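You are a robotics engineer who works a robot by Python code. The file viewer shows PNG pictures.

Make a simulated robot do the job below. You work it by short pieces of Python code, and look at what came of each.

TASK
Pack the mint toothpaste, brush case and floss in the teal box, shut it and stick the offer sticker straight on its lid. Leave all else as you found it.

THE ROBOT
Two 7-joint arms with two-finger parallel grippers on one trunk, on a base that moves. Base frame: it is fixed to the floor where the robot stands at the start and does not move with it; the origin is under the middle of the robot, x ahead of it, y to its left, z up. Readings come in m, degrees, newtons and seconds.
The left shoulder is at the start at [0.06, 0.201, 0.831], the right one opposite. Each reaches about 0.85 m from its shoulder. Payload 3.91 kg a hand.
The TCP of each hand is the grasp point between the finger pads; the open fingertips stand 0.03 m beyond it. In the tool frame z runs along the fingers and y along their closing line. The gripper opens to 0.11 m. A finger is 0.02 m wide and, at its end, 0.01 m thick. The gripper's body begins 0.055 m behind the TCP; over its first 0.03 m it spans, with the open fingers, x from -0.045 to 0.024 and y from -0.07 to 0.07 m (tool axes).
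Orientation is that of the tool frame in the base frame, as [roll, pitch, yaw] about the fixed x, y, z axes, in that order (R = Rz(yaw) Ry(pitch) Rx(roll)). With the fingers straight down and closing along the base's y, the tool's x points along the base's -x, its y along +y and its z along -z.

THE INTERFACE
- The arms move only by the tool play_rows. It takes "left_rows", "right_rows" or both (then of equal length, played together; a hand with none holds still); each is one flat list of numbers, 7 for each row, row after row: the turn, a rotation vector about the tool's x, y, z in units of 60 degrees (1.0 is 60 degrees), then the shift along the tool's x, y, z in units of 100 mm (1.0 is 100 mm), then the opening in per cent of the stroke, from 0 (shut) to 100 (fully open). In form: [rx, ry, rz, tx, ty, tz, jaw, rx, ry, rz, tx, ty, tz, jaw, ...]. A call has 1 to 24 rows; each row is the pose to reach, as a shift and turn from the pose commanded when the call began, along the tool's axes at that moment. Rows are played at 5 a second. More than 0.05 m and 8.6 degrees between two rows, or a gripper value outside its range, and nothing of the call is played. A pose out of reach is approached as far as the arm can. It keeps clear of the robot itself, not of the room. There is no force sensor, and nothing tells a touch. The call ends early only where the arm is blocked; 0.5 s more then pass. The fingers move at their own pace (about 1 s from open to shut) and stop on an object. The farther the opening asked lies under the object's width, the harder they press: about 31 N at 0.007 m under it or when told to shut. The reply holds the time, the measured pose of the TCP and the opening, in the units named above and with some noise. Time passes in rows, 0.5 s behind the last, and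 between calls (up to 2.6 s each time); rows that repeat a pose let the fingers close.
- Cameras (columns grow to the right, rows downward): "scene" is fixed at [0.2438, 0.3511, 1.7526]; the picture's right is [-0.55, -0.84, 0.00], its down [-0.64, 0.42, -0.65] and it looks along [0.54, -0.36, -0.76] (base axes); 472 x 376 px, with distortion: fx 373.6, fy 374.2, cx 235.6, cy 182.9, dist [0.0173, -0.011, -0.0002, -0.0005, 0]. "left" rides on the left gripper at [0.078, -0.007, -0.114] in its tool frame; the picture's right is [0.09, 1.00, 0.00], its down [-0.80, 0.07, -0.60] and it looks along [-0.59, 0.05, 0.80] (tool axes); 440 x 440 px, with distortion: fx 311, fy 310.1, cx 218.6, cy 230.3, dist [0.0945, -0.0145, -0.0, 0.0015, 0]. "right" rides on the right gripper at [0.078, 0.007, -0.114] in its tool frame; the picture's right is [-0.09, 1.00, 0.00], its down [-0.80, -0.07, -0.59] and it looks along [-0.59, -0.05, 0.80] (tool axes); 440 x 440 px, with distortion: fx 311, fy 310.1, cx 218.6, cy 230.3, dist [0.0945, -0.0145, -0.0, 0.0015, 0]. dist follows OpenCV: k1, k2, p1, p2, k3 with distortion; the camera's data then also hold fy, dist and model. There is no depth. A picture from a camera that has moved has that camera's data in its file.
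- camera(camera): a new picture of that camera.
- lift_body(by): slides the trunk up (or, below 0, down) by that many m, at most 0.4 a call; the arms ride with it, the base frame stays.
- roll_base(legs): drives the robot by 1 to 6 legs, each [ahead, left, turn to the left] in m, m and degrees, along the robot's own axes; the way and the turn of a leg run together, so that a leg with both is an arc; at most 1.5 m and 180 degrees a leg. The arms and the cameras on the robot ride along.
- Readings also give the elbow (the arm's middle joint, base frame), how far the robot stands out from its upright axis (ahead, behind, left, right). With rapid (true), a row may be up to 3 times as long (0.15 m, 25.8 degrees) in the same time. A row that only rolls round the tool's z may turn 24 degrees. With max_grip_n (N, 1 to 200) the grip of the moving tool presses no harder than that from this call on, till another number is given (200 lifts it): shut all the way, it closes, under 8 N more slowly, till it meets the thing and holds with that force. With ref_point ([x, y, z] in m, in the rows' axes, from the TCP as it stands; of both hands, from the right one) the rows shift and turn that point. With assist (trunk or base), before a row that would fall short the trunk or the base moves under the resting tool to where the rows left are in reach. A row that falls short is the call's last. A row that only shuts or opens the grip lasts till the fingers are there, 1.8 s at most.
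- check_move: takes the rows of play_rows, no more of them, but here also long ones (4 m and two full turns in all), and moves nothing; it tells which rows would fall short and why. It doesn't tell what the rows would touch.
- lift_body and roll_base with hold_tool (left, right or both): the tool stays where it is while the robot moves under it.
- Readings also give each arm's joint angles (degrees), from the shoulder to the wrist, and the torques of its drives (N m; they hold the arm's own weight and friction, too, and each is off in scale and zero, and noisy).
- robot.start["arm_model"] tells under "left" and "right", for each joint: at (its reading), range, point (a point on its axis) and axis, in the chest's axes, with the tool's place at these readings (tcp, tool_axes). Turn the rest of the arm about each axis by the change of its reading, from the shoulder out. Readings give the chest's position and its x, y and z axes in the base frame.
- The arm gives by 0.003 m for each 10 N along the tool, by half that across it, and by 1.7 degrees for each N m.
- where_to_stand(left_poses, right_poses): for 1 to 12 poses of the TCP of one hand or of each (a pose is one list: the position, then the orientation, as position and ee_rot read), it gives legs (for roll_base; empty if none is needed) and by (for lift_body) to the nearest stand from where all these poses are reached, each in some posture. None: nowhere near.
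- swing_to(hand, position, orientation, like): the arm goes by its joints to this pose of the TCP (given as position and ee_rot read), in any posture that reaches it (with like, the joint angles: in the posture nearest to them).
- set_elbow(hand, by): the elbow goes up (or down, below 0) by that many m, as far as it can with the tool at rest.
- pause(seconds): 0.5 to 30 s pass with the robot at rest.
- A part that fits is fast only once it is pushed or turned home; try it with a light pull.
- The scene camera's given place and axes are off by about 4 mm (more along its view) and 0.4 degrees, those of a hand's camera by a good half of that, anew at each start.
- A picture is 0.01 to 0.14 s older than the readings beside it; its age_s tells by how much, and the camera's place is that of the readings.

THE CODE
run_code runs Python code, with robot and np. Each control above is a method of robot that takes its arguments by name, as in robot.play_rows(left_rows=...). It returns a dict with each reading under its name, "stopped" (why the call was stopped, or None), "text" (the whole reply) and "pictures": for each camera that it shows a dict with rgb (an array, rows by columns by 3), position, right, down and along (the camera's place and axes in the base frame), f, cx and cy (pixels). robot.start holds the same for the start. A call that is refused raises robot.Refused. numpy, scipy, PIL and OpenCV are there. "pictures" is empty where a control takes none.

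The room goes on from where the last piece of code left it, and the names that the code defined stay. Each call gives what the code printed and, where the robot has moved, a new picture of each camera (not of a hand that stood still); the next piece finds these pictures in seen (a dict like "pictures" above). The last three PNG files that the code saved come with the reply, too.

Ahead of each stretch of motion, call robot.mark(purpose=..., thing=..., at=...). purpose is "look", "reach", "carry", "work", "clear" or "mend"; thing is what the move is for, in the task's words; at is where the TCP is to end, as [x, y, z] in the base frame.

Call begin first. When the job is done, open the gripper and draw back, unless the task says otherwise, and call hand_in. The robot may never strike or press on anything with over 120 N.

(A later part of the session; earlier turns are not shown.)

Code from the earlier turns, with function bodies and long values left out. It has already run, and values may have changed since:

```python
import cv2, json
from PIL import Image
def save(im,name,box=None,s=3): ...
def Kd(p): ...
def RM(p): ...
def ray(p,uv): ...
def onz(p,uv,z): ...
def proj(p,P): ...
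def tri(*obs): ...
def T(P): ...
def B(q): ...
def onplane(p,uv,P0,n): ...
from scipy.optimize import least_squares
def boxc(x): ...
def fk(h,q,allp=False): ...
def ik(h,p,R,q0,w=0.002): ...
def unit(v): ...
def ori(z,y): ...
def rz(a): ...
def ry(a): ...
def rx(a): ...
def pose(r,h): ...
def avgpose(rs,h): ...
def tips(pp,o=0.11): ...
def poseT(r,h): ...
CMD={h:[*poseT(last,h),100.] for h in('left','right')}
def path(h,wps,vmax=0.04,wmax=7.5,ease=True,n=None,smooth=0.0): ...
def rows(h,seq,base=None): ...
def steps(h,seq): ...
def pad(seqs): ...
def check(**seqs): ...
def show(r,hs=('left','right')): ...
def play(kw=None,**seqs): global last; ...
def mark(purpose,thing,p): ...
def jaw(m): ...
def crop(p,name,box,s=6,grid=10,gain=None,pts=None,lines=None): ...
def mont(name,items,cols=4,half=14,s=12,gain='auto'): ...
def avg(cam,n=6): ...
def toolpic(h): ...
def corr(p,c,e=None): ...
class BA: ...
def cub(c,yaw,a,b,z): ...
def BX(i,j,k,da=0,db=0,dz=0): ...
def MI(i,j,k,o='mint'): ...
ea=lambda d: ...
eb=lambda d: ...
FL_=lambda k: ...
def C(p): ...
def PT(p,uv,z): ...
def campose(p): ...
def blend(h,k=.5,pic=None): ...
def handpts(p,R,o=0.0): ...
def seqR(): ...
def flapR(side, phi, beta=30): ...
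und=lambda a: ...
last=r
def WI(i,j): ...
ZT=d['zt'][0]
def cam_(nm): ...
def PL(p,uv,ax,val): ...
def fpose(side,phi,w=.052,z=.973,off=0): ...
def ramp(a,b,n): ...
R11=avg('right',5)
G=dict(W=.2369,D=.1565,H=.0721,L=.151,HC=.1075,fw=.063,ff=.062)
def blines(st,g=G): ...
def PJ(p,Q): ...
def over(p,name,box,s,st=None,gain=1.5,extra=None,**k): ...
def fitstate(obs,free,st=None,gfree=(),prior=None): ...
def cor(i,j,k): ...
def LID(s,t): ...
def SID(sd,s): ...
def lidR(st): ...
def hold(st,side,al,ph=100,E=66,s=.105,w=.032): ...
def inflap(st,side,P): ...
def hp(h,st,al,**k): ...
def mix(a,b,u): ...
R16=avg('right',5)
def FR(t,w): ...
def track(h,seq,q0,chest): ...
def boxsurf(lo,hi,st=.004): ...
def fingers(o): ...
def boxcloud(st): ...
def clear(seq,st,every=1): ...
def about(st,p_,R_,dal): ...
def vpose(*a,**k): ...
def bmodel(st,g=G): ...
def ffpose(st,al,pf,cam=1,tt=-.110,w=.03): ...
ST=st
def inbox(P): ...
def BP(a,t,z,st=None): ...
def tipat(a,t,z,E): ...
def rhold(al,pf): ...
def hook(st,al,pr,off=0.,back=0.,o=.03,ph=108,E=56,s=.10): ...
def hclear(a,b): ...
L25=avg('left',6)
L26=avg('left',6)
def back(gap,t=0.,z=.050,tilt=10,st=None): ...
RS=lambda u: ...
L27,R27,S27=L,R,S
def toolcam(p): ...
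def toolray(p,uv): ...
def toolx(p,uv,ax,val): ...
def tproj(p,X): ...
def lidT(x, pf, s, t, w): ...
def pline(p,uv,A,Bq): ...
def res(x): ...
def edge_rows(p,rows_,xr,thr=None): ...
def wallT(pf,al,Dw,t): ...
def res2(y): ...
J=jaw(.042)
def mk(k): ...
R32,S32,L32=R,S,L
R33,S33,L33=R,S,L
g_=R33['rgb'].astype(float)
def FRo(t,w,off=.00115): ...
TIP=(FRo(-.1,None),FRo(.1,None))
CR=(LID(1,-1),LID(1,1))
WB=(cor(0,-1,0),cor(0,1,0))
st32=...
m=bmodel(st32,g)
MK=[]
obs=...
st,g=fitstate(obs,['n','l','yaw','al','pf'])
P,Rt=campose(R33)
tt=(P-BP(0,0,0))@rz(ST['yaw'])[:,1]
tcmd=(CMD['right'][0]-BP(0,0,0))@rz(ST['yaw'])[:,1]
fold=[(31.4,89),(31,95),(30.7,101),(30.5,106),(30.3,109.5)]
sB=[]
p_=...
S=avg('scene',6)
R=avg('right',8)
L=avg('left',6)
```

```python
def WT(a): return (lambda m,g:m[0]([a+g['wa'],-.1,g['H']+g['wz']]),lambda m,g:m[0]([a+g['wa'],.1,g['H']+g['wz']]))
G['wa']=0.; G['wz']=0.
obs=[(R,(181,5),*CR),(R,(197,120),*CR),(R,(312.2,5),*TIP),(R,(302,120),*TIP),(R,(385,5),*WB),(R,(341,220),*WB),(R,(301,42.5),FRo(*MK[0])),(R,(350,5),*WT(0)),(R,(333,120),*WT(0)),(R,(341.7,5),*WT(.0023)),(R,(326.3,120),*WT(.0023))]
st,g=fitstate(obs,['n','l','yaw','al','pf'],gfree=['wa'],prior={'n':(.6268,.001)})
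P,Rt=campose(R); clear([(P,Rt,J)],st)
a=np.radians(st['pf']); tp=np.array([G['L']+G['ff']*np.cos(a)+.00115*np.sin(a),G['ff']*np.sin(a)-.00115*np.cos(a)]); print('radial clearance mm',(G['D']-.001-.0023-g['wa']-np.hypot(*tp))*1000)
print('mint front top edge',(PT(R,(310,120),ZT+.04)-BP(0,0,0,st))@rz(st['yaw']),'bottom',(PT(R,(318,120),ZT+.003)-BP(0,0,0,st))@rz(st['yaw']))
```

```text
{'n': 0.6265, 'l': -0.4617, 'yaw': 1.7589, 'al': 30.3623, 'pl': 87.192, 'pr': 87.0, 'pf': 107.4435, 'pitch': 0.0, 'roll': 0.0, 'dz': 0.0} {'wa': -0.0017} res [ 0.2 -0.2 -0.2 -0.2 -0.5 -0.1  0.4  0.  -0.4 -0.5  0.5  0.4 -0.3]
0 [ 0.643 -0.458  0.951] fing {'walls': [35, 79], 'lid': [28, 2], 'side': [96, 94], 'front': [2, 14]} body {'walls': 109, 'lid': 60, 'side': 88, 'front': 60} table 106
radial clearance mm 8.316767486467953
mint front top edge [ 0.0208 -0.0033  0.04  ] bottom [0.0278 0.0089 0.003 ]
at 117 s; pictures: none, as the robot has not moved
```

```python
ST.update(st); tcmd=(CMD['right'][0]-BP(0,0,0))@rz(ST['yaw'])[:,1]
p_,R_,E=vpose(ST,ST['al'],ST['pf'],t=tcmd,gap=.0008); print(E,(p_-CMD['right'][0]).round(4))
def upress(al,s,E,o=.042,t=None,st=None):
    st=st or ST; t=tcmd if t is None else t; W,lid,_,_=bmodel(dict(st,al=al)); Rz=rz(st['yaw']); a=np.radians(E); z=Rz@[np.cos(a),0,-np.sin(a)]; u=Rz@[np.sin(a),0,np.cos(a)]
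    U=lid(s,t,-.0012); return U-u*o/2-z*.03,ori(z,-u),jaw(o)
sB=[];sts=[]
for a,f in[(28.5,108),(25.5,108),(22.5,107),(19.5,105.5)]:
    p_,R_,E=vpose(ST,a,f,t=tcmd,gap=.0005); sB.append((p_,R_,J)); sts.append(dict(ST,al=a,pf=f))
    U=p_+R_[:,2]*.03-R_[:,1]*.021; m=bmodel(sts[-1]); s_=(U-m[1](0,tcmd))@(m[1](1,0)-m[1](0,0)); print(a,f,round(E,1),'s',round(s_,4))
for a,E_,ds,f in[(17,47,.002,100),(14,53,.003,97),(10.5,59,.003,95),(7,63,.003,93),(3.5,65,.003,92),(1,66,.003,91),(0,66,.003,90)]:
    sB.append(upress(a,s_+ds,E_)); sts.append(dict(ST,al=a,pf=f))
clear(sB,sts); print([hclear(a,CMD['left']) for a in sB]); check(right=sB)
```

```text
56.24118753357638 [-0.0011 -0.      0.0005]
28.5 108 55.6 s 0.1216
25.5 108 52.6 s 0.1216
22.5 107 49.1 s 0.1226
19.5 105.5 45.3 s 0.124
0 [ 0.642 -0.461  0.946] fing {'walls': [30, 75], 'lid': [27, 2], 'side': [99, 97], 'front': [2, 15]} body {'walls': 105, 'lid': 59, 'side': 89, 'front': 59} table 101
1 [ 0.638 -0.461  0.939] fing {'walls': [22, 69], 'lid': [27, 2], 'side': [99, 97], 'front': [2, 15]} body {'walls': 98, 'lid': 59, 'side': 89, 'front': 59} table 93
2 [ 0.634 -0.461  0.931] fing {'walls': [14, 62], 'lid': [28, 2], 'side': [99, 97], 'front': [2, 14]} body {'walls': 92, 'lid': 60, 'side': 89, 'front': 60} table 85
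3 [ 0.63  -0.461  0.923] fing {'walls': [6, 56], 'lid': [29, 2], 'side': [99, 97], 'front': [2, 13]} body {'walls': 87, 'lid': 61, 'side': 90, 'front': 61} table 77
4 [ 0.626 -0.461  0.919] fing {'walls': [3, 49], 'lid': [29, 2], 'side': [99, 97], 'front': [2, 14]} body {'walls': 87, 'lid': 64, 'side': 92, 'front': 64} table 73
5 [ 0.624 -0.461  0.917] fing {'walls': [5, 43], 'lid': [26, 1], 'side': [100, 97], 'front': [6, 16]} body {'walls': 90, 'lid': 67, 'side': 94, 'front': 67} table 72
6 [ 0.624 -0.461  0.913] fing {'walls': [5, 37], 'lid': [23, 1], 'side': [100, 97], 'front': [10, 19]} body {'walls': 89, 'lid': 70, 'side': 95, 'front': 70} table 68
7 [ 0.624 -0.461  0.907] fing {'walls': [8, 31], 'lid': [21, 1], 'side': [100, 97], 'front': [12, 21]} body {'walls': 85, 'lid': 72, 'side': 97, 'front': 72} table 64
8 [ 0.624 -0.461  0.901] fing {'walls': [9, 27], 'lid': [20, 1], 'side': [100, 97], 'front': [14, 22]} body {'walls': 80, 'lid': 74, 'side': 98, 'front': 74} table 58
9 [ 0.624 -0.461  0.896] fing {'walls': [10, 25], 'lid': [20, 1], 'side': [100, 97], 'front': [14, 22]} body {'walls': 75, 'lid': 75, 'side': 99, 'front': 75} table 53
10 [ 0.624 -0.461  0.894] fing {'walls': [10, 24], 'lid': [20, 1], 'side': [100, 97], 'front': [14, 22]} body {'walls': 73, 'lid': 76, 'side': 99, 'front': 76} table 51
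[36, 39, 44, 49, 54, 58, 63, 58, 56, 54, 54]
{'right': array([0.009, 6.   ])} 11 rows
every row is in reach
at 117 s; pictures: scene
```

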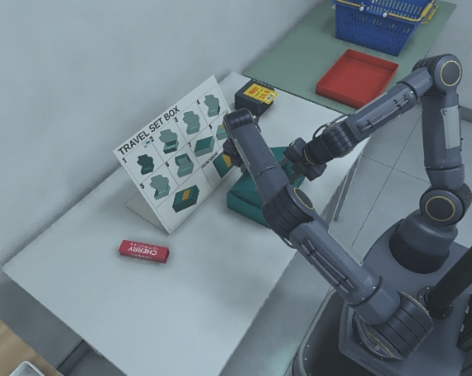

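```python
sB[4]=upress(17.3,s_+.002,49); sB[5]=upress(14.3,s_+.003,55); sB[6]=upress(10.7,s_+.003,60)
mark('work','teal box (shut the lid)',sB[-1][0])
r=play(right=sB)
ST.update(al=0,pf=90)
S=avg('scene',6); R=avg('right',8); L=avg('left',6)
R35,S35,L35=R,S,L
over(S,'s.png',(180,90,370,280),4,gain=1.2)
over(R,'r.png',(0,0,440,440),2,gain=1.5,grid=40)
over(L,'l.png',(0,0,440,440),2,gain=1.5,grid=40)
print(campose(R)[0],CMD['right'][0])
```

```text
right T [ 0.6244 -0.4624  0.9074] err mm [ 0.9 -1.  13.7] deg [ 0.3 -0.7  0.4] open 0.0406 q [9.6, 33.7, 56.0, 109.9, -68.5, 64.0, -16.2] tq [-1.12, 0.59, -2.91, 2.38, 1.97, -0.43, -0.02] elb [ 0.42 -0.74  1.19]
t 119.3 stopped None chest z 0.9307
[ 0.6225 -0.4619  0.9069] [ 0.6235 -0.4614  0.8937]
at 119 s; pictures: scene, right, s.png, r.png, l.png
```

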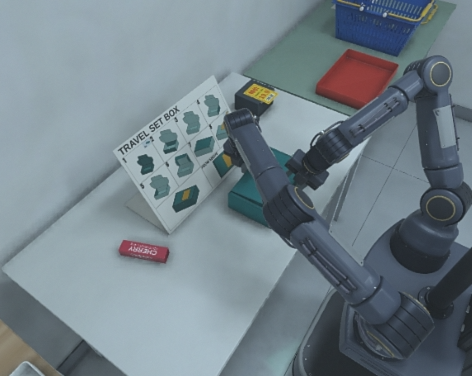

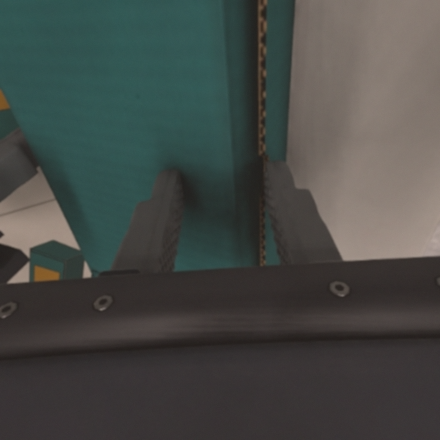

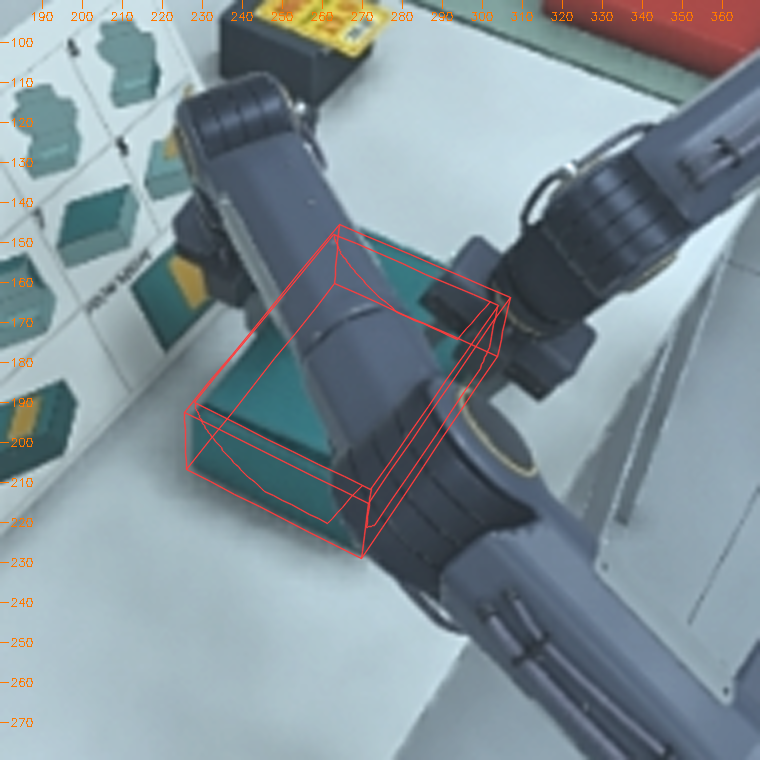

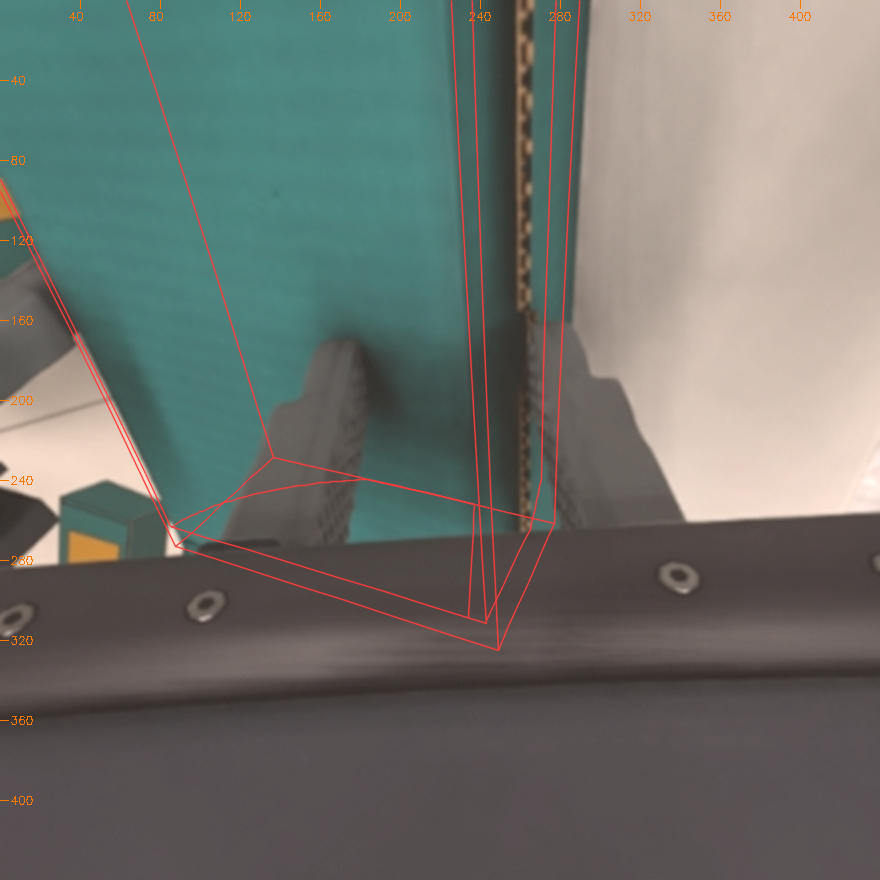

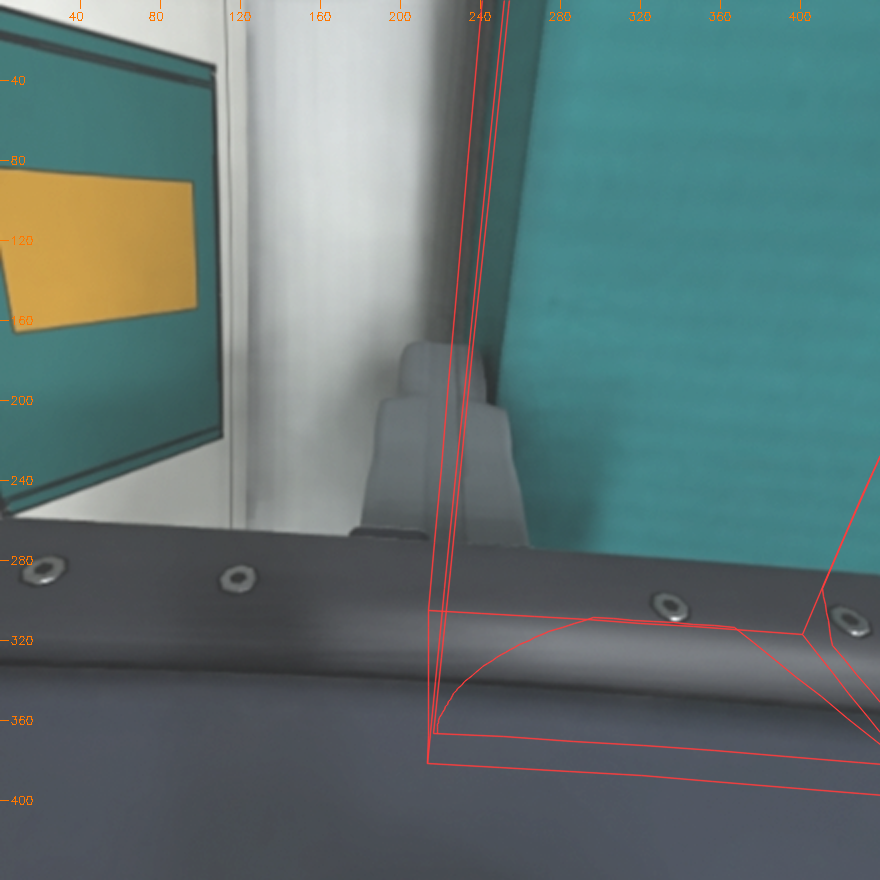

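```python
crop(R,'r2.png',(190,0,330,280),4,gain=2.4,grid=20)
obs=[(R,(295,5),*WB),(R,(286.5,155),*WB),(R,(266.3,5),*WT(0)),(R,(265.7,140),*WT(0)),(R,(259,5),*WT(.0023)),(R,(259,140),*WT(.0023)),(R,(222,5),*CR),(R,(234,160),*CR),
(L,(272,0),LID(0,1),LID(0,-1)),(L,(249,190),LID(0,1),LID(0,-1)),(R,(0,93),LID(0,1),LID(0,-1)),(R,(80,252),LID(0,1),LID(0,-1))]
st,g=fitstate(obs,['n','yaw','al'],gfree=['wa','D'],prior={'D':(.1565,.001)})
P,Rt=campose(R); clear([(P,Rt,jaw(.0406))],st)
over(R,'r.png',(0,0,440,440),2,st=st,gain=1.5,grid=40)
over(S,'s.png',(215,130,325,240),8,st=st,gain=1.4)
for nm,q in dict(upper=[0,-.0203,.03],lowerpad=[0,.0203,.03],lowerout=[0,.031,.03]).items(): print(nm,((P+Rt@q-BP(0,0,0,st))@rz(st['yaw'])).round(4))
```

```text
{'n': 0.6219, 'l': -0.4617, 'yaw': 1.9063, 'al': 4.7557, 'pl': 87.192, 'pr': 87.0, 'pf': 90.0, 'pitch': 0.0, 'roll': 0.0, 'dz': 0.0} {'wa': -0.0069, 'D': 0.1554} res [ 1.   0.6 -0.  -0.6  0.4  0.2  0.6 -0.7  0.8  1.3 -2.3 -1.5 -1.1]
0 [ 0.623 -0.462  0.907] fing {'walls': [5, 32], 'lid': [16, 4], 'side': [99, 97], 'front': [9, 25]} body {'walls': 83, 'lid': 75, 'side': 100, 'front': 75} table 64
upper [0.0316 0.0001 0.0857]
lowerpad [-0.0053 -0.      0.0687]
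lowerout [-0.015  -0.0001  0.0642]
at 119 s; pictures: r2.png, r.png, s.png
```

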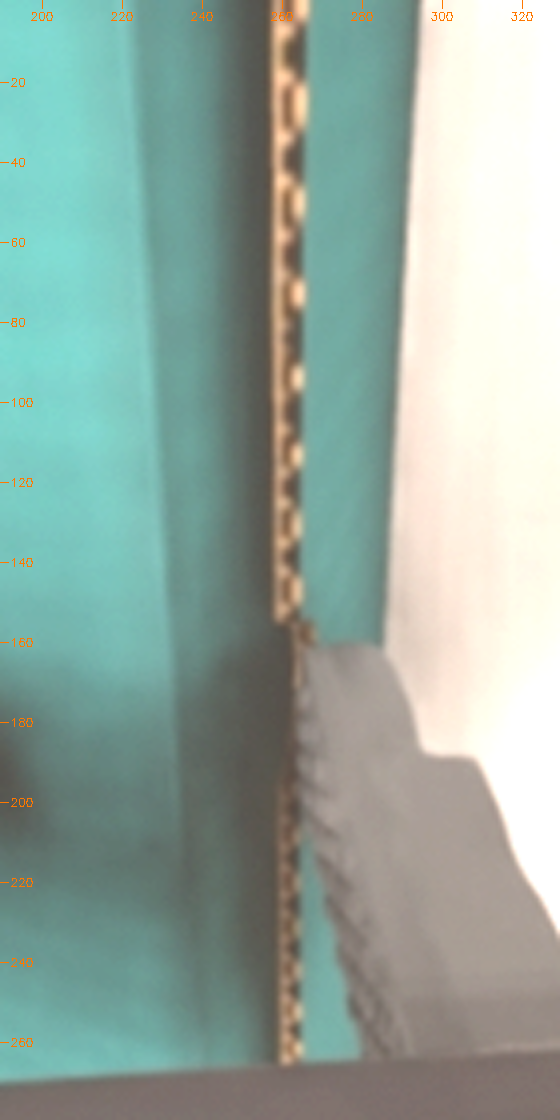

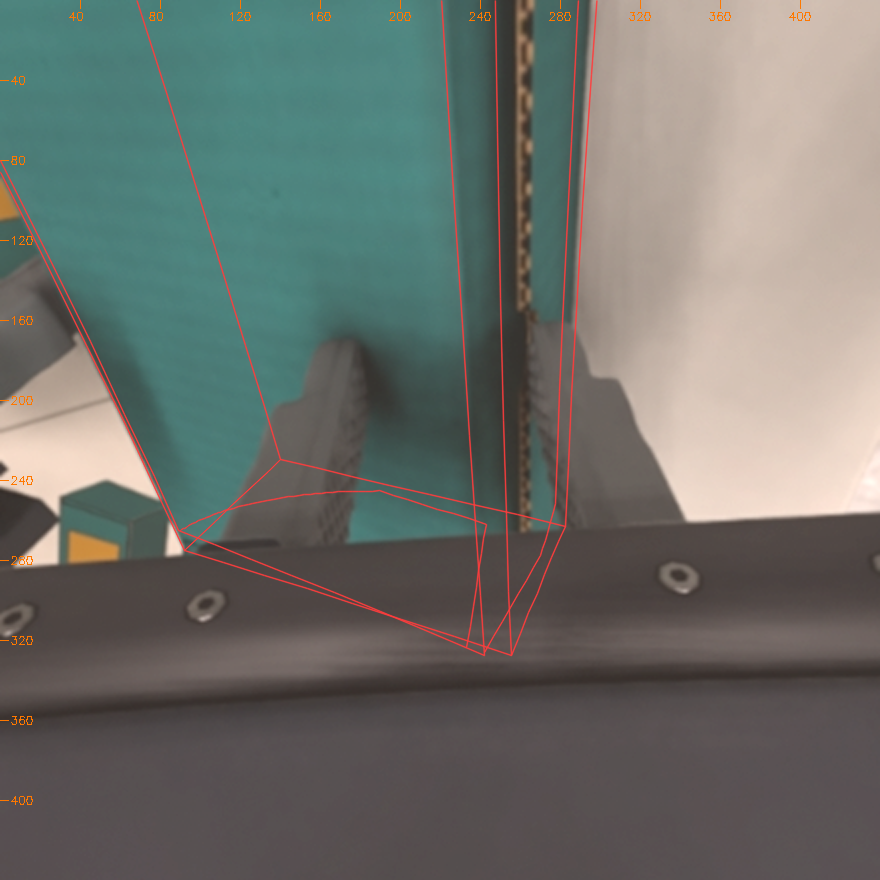

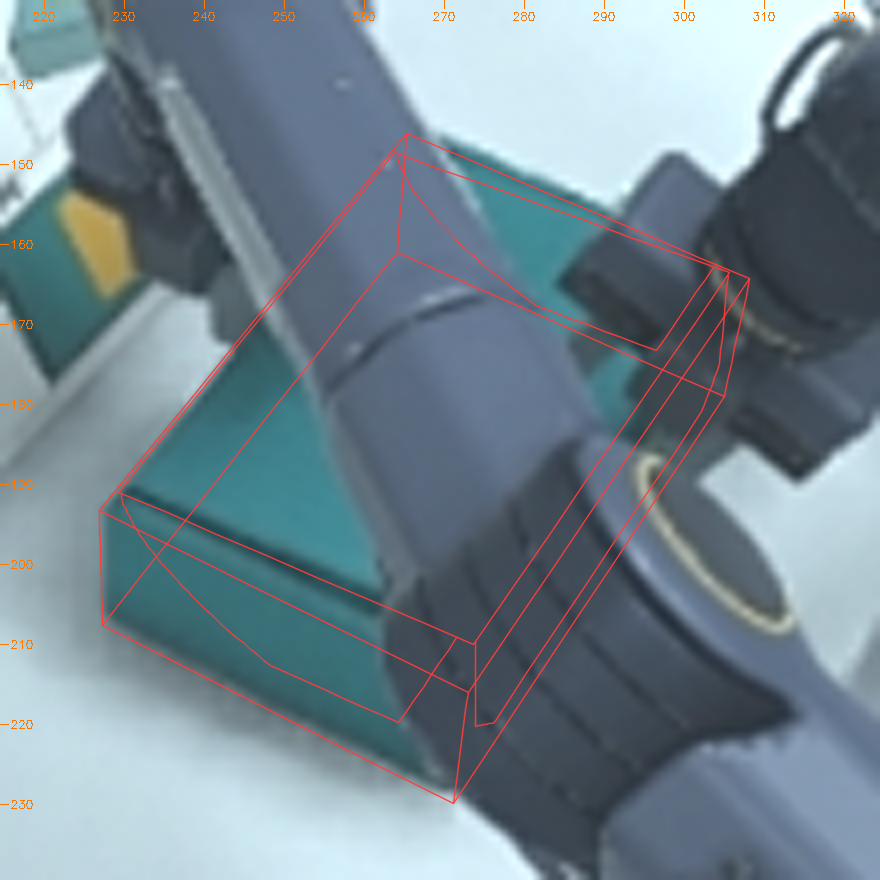

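```python
crop(L,'l.png',(200,0,320,220),4,gain=2.2,grid=20)
obs=[(R,(295,5),*WB),(R,(286.5,155),*WB),(R,(266.3,5),*WT(0)),(R,(265.7,140),*WT(0)),(R,(259,5),*WT(.0023)),(R,(259,140),*WT(.0023)),(R,(222,5),*CR),(R,(234,160),*CR),
(L,(272,0),LID(0,1),LID(0,-1)),(L,(249,190),LID(0,1),LID(0,-1)),(R,(0,90),LID(0,1),LID(0,-1)),(R,(80,252),LID(0,1),LID(0,-1)),(L,(251,0),cor(1,1,0),cor(1,-1,0)),
(S,(228,205.5),cor(1,1,0)),(S,(265,226),cor(1,1,0),cor(0,1,0)),(S,(228,191),cor(1,1,1))]
st,g=fitstate(obs,['n','l','yaw','al','pitch'],gfree=['wa'])
P,Rt=campose(R); clear([(P,Rt,jaw(.0406))],st)
over(R,'r.png',(0,0,440,440),2,st=st,gain=1.5,grid=40)
over(S,'s.png',(215,130,325,240),8,st=st,gain=1.4)
print(last['right_joint torques'])
```

```text
{'n': 0.6226, 'l': -0.466, 'yaw': 1.7644, 'al': 5.2609, 'pl': 87.192, 'pr': 87.0, 'pf': 90.0, 'pitch': 1.5588, 'roll': 0.0, 'dz': 0.0} {'wa': -0.0054} res [ 0.6  0.1  0.1 -0.6  0.4  0.2  0.7 -0.8 -0.4  0.3  0.3  0.4  0.8 -0.2  0.3  0.9  0.1  0.8]
0 [ 0.623 -0.462  0.907] fing {'walls': [4, 33], 'lid': [15, 3], 'side': [95, 93], 'front': [8, 26]} body {'walls': 83, 'lid': 73, 'side': 96, 'front': 73} table 64
[-1.12, 0.59, -2.91, 2.38, 1.97, -0.43, -0.02]
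at 119 s; pictures: l.png, r.png, s.png
```

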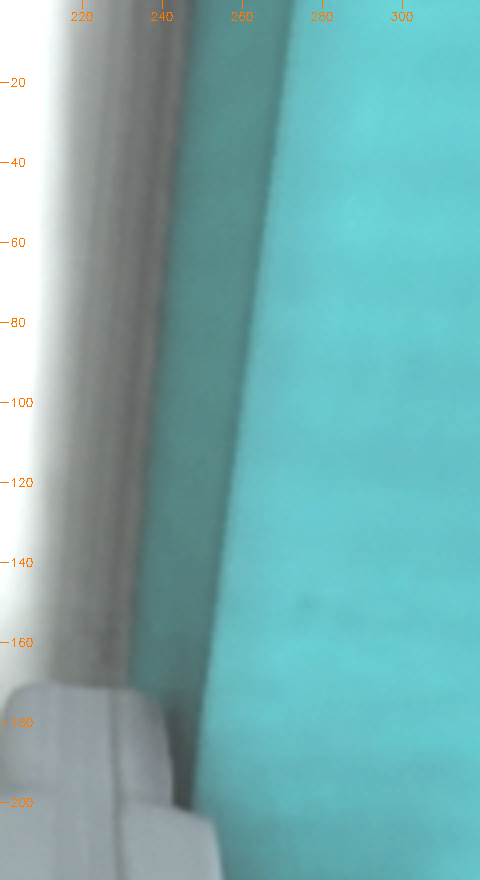

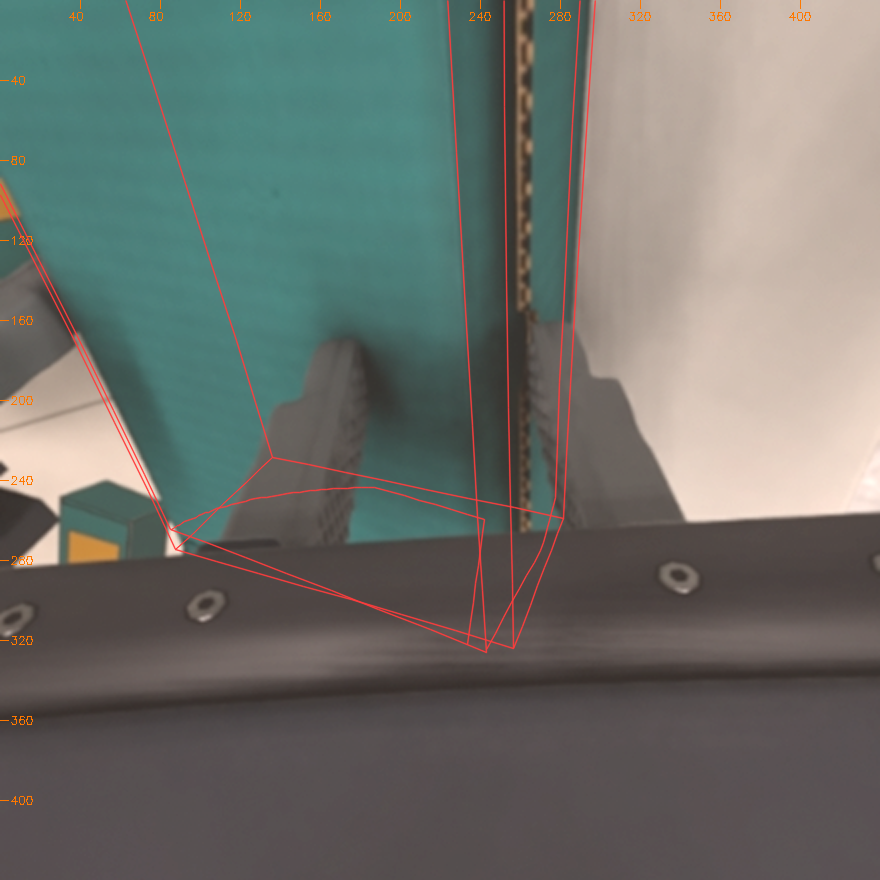

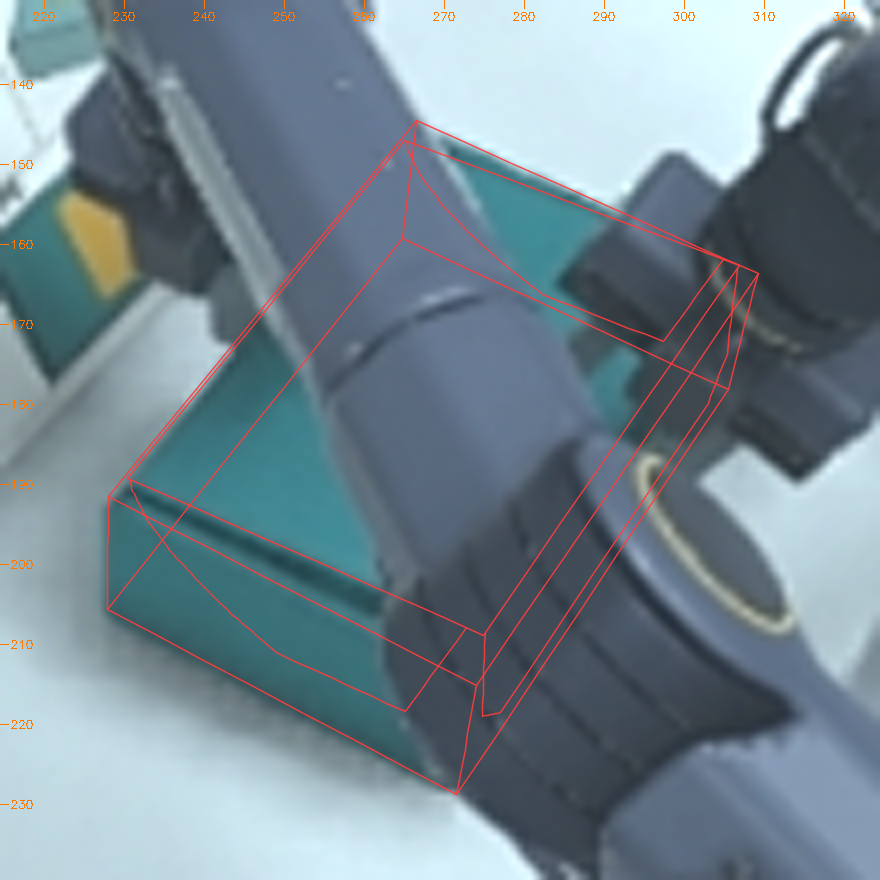

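```python
ST.update(n=.6228,l=-.464,yaw=1.8,pitch=0,al=5.5,pf=92); tcmd=(CMD['right'][0]-BP(0,0,0))@rz(ST['yaw'])[:,1]
print(upress(6,.125,66)[0],P)
sB=[upress(7,.125,67),upress(7.3,.125,73),upress(7,.125,77,o=.056),upress(6.5,.125,78,o=.056),upress(4,.126,78,o=.056),upress(1.5,.1265,78,o=.056),upress(0,.1265,78,o=.056),upress(-.4,.1265,78,o=.056)]
clear(sB,[dict(ST,al=a) for a in(7,7.3,7,6.5,4,1.5,0,0)]); print([hclear(a,CMD['left']) for a in sB])
mark('mend','teal box (finger caught the front wall; press the lid flush)',sB[-1][0])
r=play(right=sB)
ST.update(al=0,pf=90)
S=avg('scene',6); R=avg('right',8); L=avg('left',6)
R36,S36,L36=R,S,L
over(S,'s.png',(180,90,370,280),4,gain=1.2)
over(R,'r.png',(0,0,440,440),2,gain=1.5,grid=40)
over(L,'l.png',(0,0,440,440),2,gain=1.5,grid=40)
print(campose(R)[0],CMD['right'][0])
```

```text
[ 0.6226 -0.4614  0.9068] [ 0.6225 -0.4619  0.9069]
0 [ 0.623 -0.461  0.909] fing {'walls': [7, 33], 'lid': [19, 2], 'side': [97, 94], 'front': [11, 23]} body {'walls': 86, 'lid': 73, 'side': 96, 'front': 73} table 67
1 [ 0.626 -0.461  0.913] fing {'walls': [9, 33], 'lid': [18, 2], 'side': [97, 94], 'front': [13, 24]} body {'walls': 91, 'lid': 75, 'side': 97, 'front': 75} table 73
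2 [ 0.62  -0.461  0.913] fing {'walls': [23, 33], 'lid': [31, 2], 'side': [101, 94], 'front': [27, 25]} body {'walls': 92, 'lid': 77, 'side': 98, 'front': 77} table 72
3 [ 0.621 -0.461  0.912] fing {'walls': [23, 32], 'lid': [31, 2], 'side': [101, 94], 'front': [28, 25]} body {'walls': 92, 'lid': 77, 'side': 99, 'front': 77} table 72
4 [ 0.619 -0.462  0.907] fing {'walls': [25, 29], 'lid': [32, 2], 'side': [101, 94], 'front': [29, 24]} body {'walls': 87, 'lid': 79, 'side': 100, 'front': 79} table 67
5 [ 0.618 -0.462  0.902] fing {'walls': [26, 27], 'lid': [32, 1], 'side': [102, 94], 'front': [30, 24]} body {'walls': 82, 'lid': 80, 'side': 100, 'front': 80} table 61
6 [ 0.618 -0.462  0.898] fing {'walls': [26, 26], 'lid': [32, 1], 'side': [102, 94], 'front': [31, 24]} body {'walls': 79, 'lid': 81, 'side': 101, 'front': 81} table 58
7 [ 0.618 -0.462  0.897] fing {'walls': [26, 26], 'lid': [32, 1], 'side': [102, 94], 'front': [31, 24]} body {'walls': 78, 'lid': 80, 'side': 100, 'front': 80} table 57
[53, 43, 43, 42, 43, 44, 44, 44]
right T [ 0.6187 -0.4608  0.8995] err mm [0.6 0.8 2. ] deg [ 0.1 -0.3  0.3] open 0.0561 q [9.0, 38.2, 55.9, 102.3, -57.8, 72.0, -24.9] tq [-3.57, -10.85, 2.27, -1.96, 0.07, -0.15, 0.02] elb [ 0.44 -0.73  1.17]
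t 121.2 stopped None chest z 0.9307
[ 0.6188 -0.4591  0.8985] [ 0.6181 -0.4616  0.8975]
at 121 s; pictures: scene, right, s.png, r.png, l.png
```

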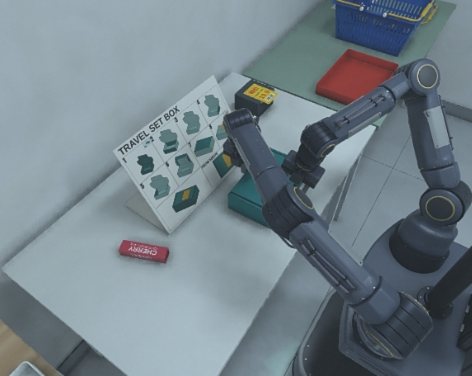

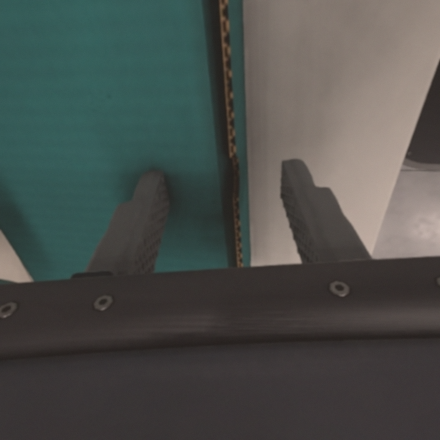

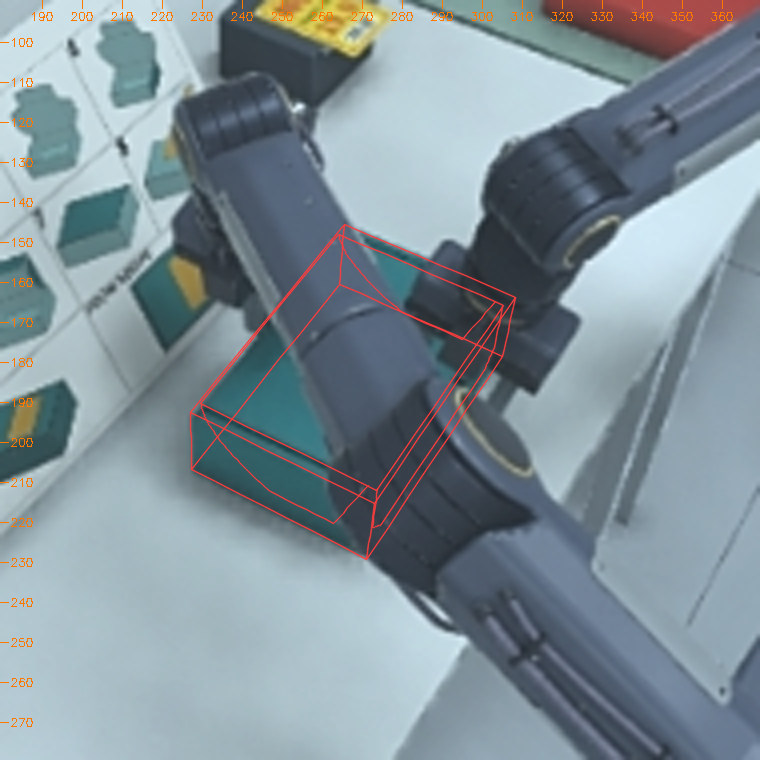

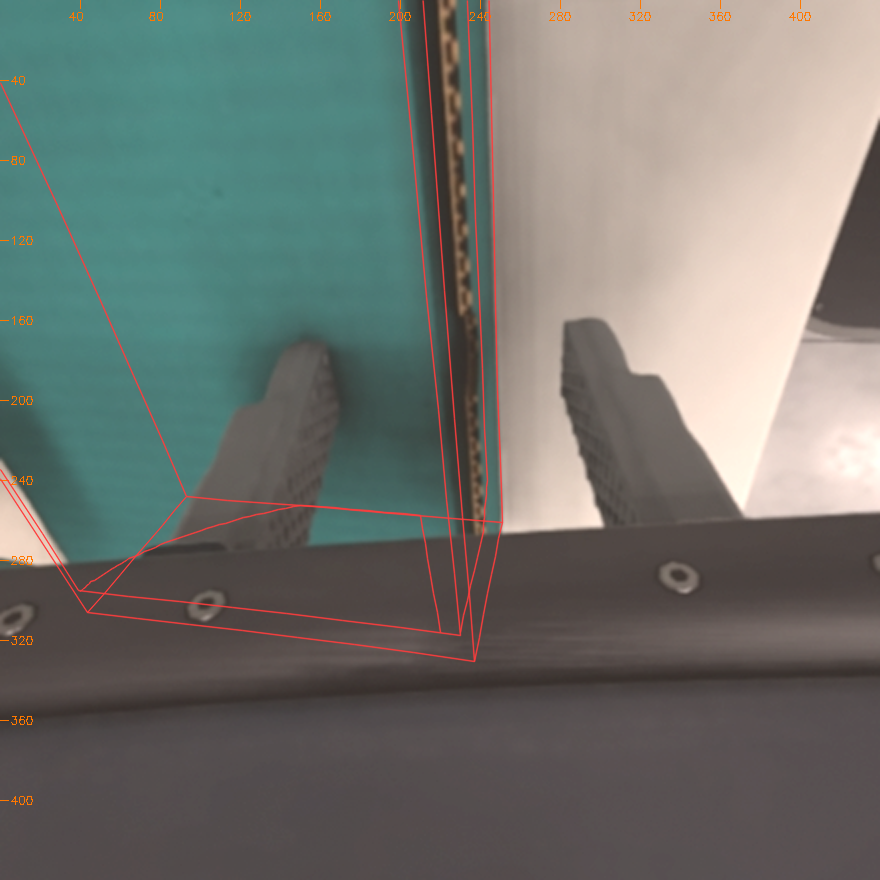

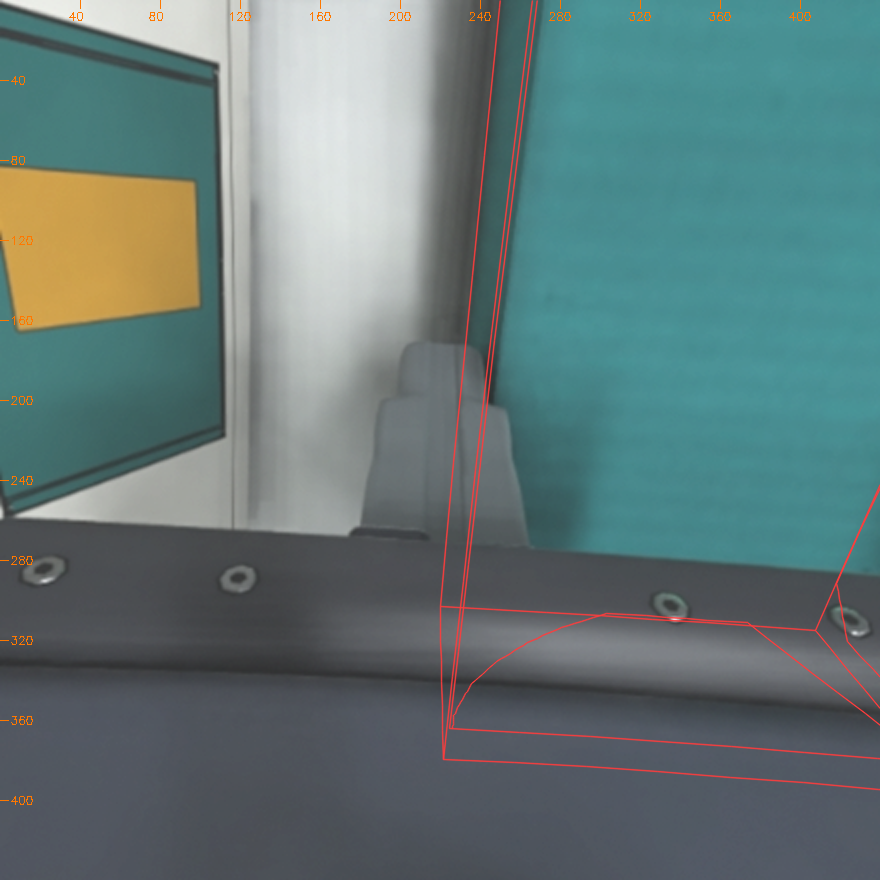

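```python
S=avg('scene',16); S37=S
crop(S,'s.png',(225,68,290,125),14,gain=1.3,grid=5)
crop(L27,'l.png',(0,0,200,280),3,gain=1.6,grid=20)
pics={k:v for k,v in globals().items() if isinstance(v,dict) and 'rgb' in v and 'cam' in v}
out=[]
for k,p in pics.items():
    if p['cam']=='scene': continue
    c=C(p); Xc=(B(np.array([.95,-.82,.87]))-c['position'])@RM(c).T
    if Xc[2]>0.05:
        uv=PJ(p,np.array([[.95,-.82,.87]]))[0]
        if 0<uv[0]<440 and 0<uv[1]<265 and np.hypot(*Xc[:2])<1.2*Xc[2]: out.append((k,uv.round(0).tolist(),round(float(np.linalg.norm(Xc)),2)))
print(out)
```

```text
[('pc', [76.0, 249.0], 0.47), ('L10', [299.0, 155.0], 0.69), ('R11', [53.0, 129.0], 0.47), ('R12', [51.0, 129.0], 0.47), ('R13', [50.0, 129.0], 0.47), ('R14', [76.0, 249.0], 0.47), ('R15', [32.0, 237.0], 0.47), ('R16', [54.0, 140.0], 0.51), ('L19', [37.0, 250.0], 0.82), ('L20', [37.0, 250.0], 0.82), ('L21', [37.0, 250.0], 0.82), ('L22', [37.0, 250.0], 0.82), ('L25', [101.0, 147.0], 0.53), ('L26', [66.0, 120.0], 0.52)]
at 121 s; pictures: s.png, l.png
```

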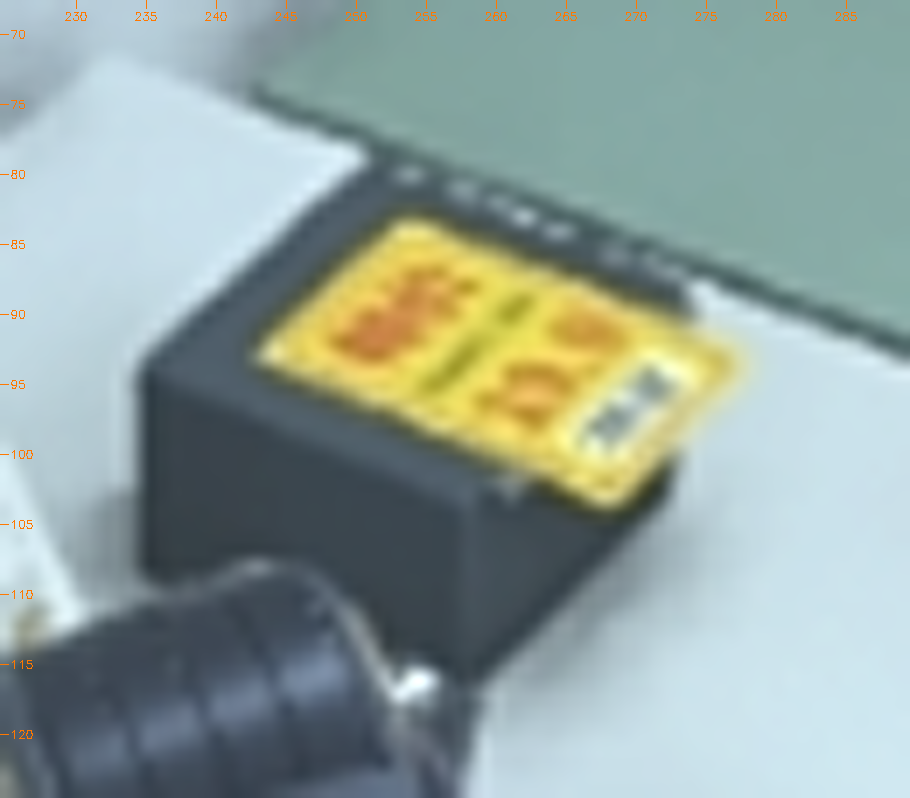

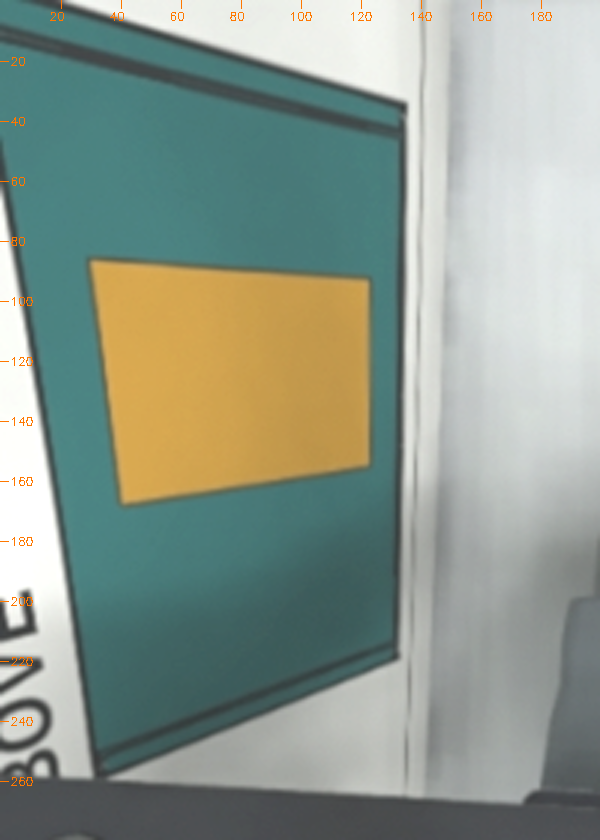

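```python
a=[crop(R11,None,(0,70,130,200),5,gain=1.3,grid=20),crop(R16,None,(0,80,130,210),5,gain=1.3,grid=20),crop(L25,None,(40,80,170,210),5,gain=1.,grid=20),crop(L26,None,(0,55,130,185),5,gain=1.,grid=20)]
Image.fromarray(np.vstack([np.hstack(a[:2]),np.hstack(a[2:])])).save('m.png')
crop(R33,'r.png',(10,0,150,150),6,gain=1.8,grid=20)
```

```text
at 121 s; pictures: m.png, r.png
```

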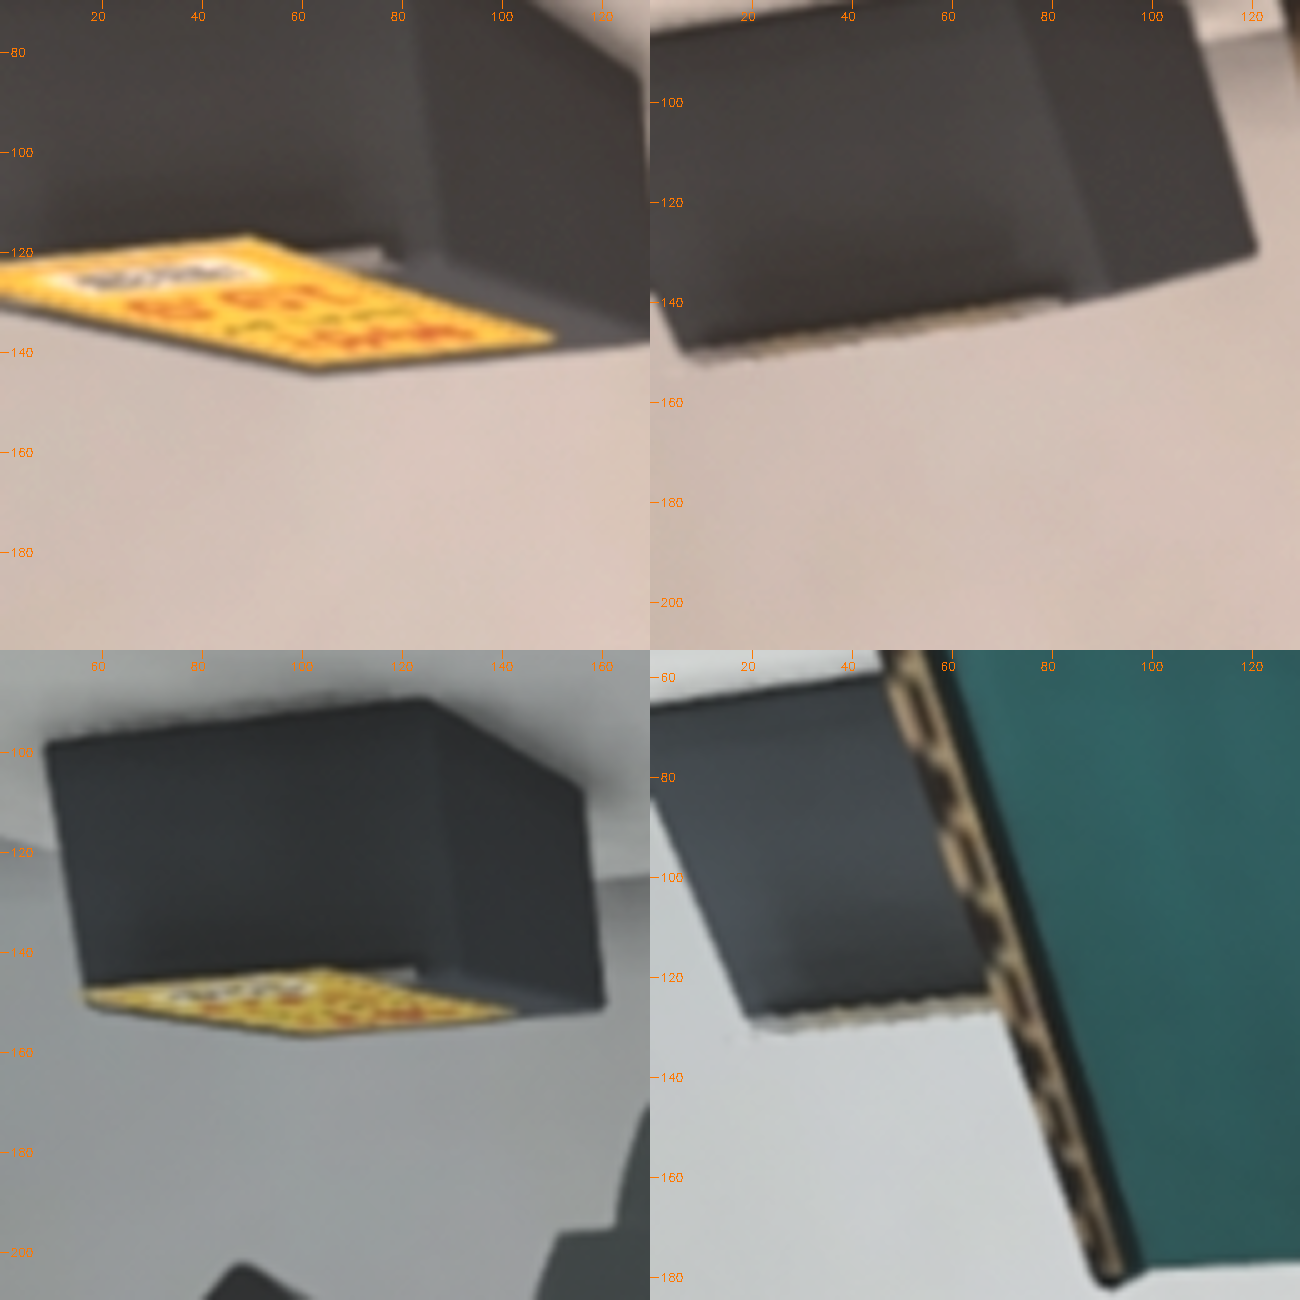

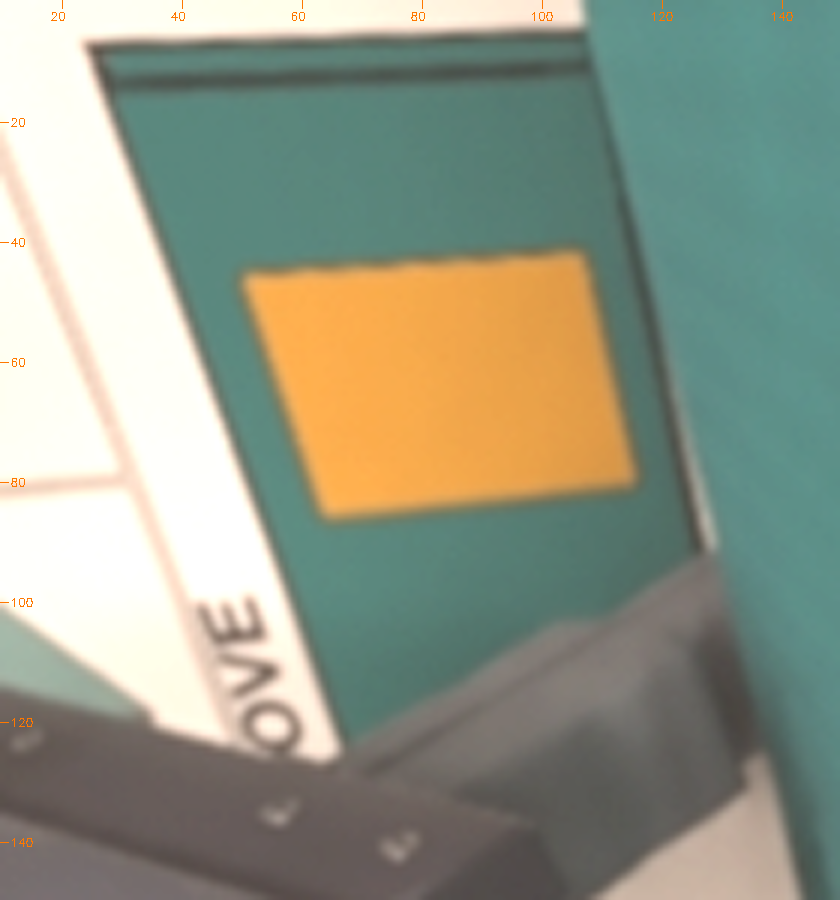

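```python
c=C(L27); hv=lambda uv:(lambda d:d/d[2])(RM(c)@ray(c,uv))
fr_,fl_,bl_=hv((134.2,35)),hv((132.3,218)),hv((32.3,258))
br_=np.cross(np.cross(fr_,hv((21,0.5))),np.cross(bl_,hv((0,47)))); br_/=br_[2]
Hm=cv2.getPerspectiveTransform(np.float32([fr_[:2],fl_[:2],bl_[:2],br_[:2]]),np.float32([[0,-G['W']/2],[0,G['W']/2],[G['D'],G['W']/2],[G['D'],-G['W']/2]]))
for uv in((29.5,86),(123.3,92.5),(123,155),(40,168),(100,35),(100,226.5)):
    q=Hm@hv(uv); print(uv,(q[:2]/q[2]).round(4))
def dmodel(x):
    n,l,yaw,z,Ls,Ws,bn0,bn1,bl0,bl1,zb=x; Rz=rz(yaw); O=np.array([n,l,0]); return (lambda a,t:O+Rz@[a*Ls,t*Ws/2,z]),(lambda i,j,k:O+Rz@[(bn0,bn1)[i],(bl0,bl1)[j],(ZT,zb)[k]])
def dres(x):
    sk,bk=dmodel(x); o=[]
    for p,uv,X_,w in[(S37,(243,93),sk(1,1),2),(S37,(254,82.7),sk(1,-1),2),(S37,(277.8,93.5),sk(0,-1),2),(S37,(268,104.2),sk(0,1),2),
      (S37,(234.5,93.7),bk(1,1,1),1.5),(S37,(234.7,108.5),bk(1,1,0),1.5),(S37,(258,103),bk(0,1,1),1.5),(S37,(258.3,116.8),bk(0,1,0),1.5),(S37,(272.5,103),bk(0,0,0),1.5),(S37,(251.5,77.5),bk(1,0,1),1),
      (R11,(50,116.8),sk(0,1),1),(R11,(111.5,137.7),sk(1,1),1),(R11,(62,143.3),sk(1,-1),.7),(R11,(87.5,122),bk(0,1,1),.7),(R11,(127,83.5),bk(1,1,0),1),
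      (L25,(105,143),sk(0,1),1),(L25,(56,148),sk(0,-1),1),(L25,(143.5,152.3),sk(1,1),1),(L25,(100,156.5),sk(1,-1),.7),(L25,(160.5,151),bk(1,1,1),1),(L25,(156.5,108),bk(1,1,0),1),(L25,(125,89),bk(0,1,0),1),(L25,(48.5,98.3),bk(0,0,0),1),
      (R16,(121,130),bk(1,1,1),1),(R16,(6.5,150.5),bk(0,0,1),1),(L26,(19.5,129.5),bk(0,0,1),1)]:
        o+=list((PJ(p,X_[None])[0]-uv)*w)
    return np.array(o)
rd=least_squares(dres,[.89,-.82,0,.872,.115,.078,.03,.14,-.06,.06,.87],x_scale='jac'); DX=rd.x; print(DX.round(4)); print(rd.fun.round(1)); print(np.sqrt(np.diag(np.linalg.inv(rd.jac.T@rd.jac))).round(4))
sk,bk=dmodel(DX); print('lip',PT(R11,(76,119),DX[3]-.001),PT(L25,(123,143.3),DX[3]-.001),sk(0,1))
```

```text
(29.5, 86) [ 0.1366 -0.0559]
(123.3, 92.5) [ 0.019  -0.0568]
(123, 155) [0.0202 0.0193]
(40, 168) [0.1368 0.0197]
(100, 35) [ 0.052  -0.1096]
(100, 226.5) [0.0626 0.1117]
[ 0.8899 -0.812  -0.5191  0.8748  0.1127  0.0759  0.0314  0.137  -0.0582  0.0582  0.8738]
[-0.2  0.2 -0.8  1.3  1.1 -0.5  0.1 -1.3  0.3  0.1  0.   0.2  0.   0.9 -1.7  2.5  0.1 -0.2 -0.3  1.5 -0.   1.3 -1.1 -0.5 -0.2 -1.1 -0.5  0.1 -0.5
  2.3  1.2  0.5 -1.2  0.1  0.4 -1.   1.8 -1.   0.4  0.  -0.2 -0.6 -0.   0.5  0.5  0.4 -0.4  0.8 -0.9  1.   0.4 -0.6]
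[0.0015 0.0012 0.5    0.0006 0.0016 0.0013 0.0019 0.0022 0.0018 0.0014 0.0006]
lip [ 0.906  -0.7558  0.8738] [ 0.9077 -0.7596  0.8738] [ 0.8902 -0.774   0.8748]
at 121 s; pictures: none, as the robot has not moved
```

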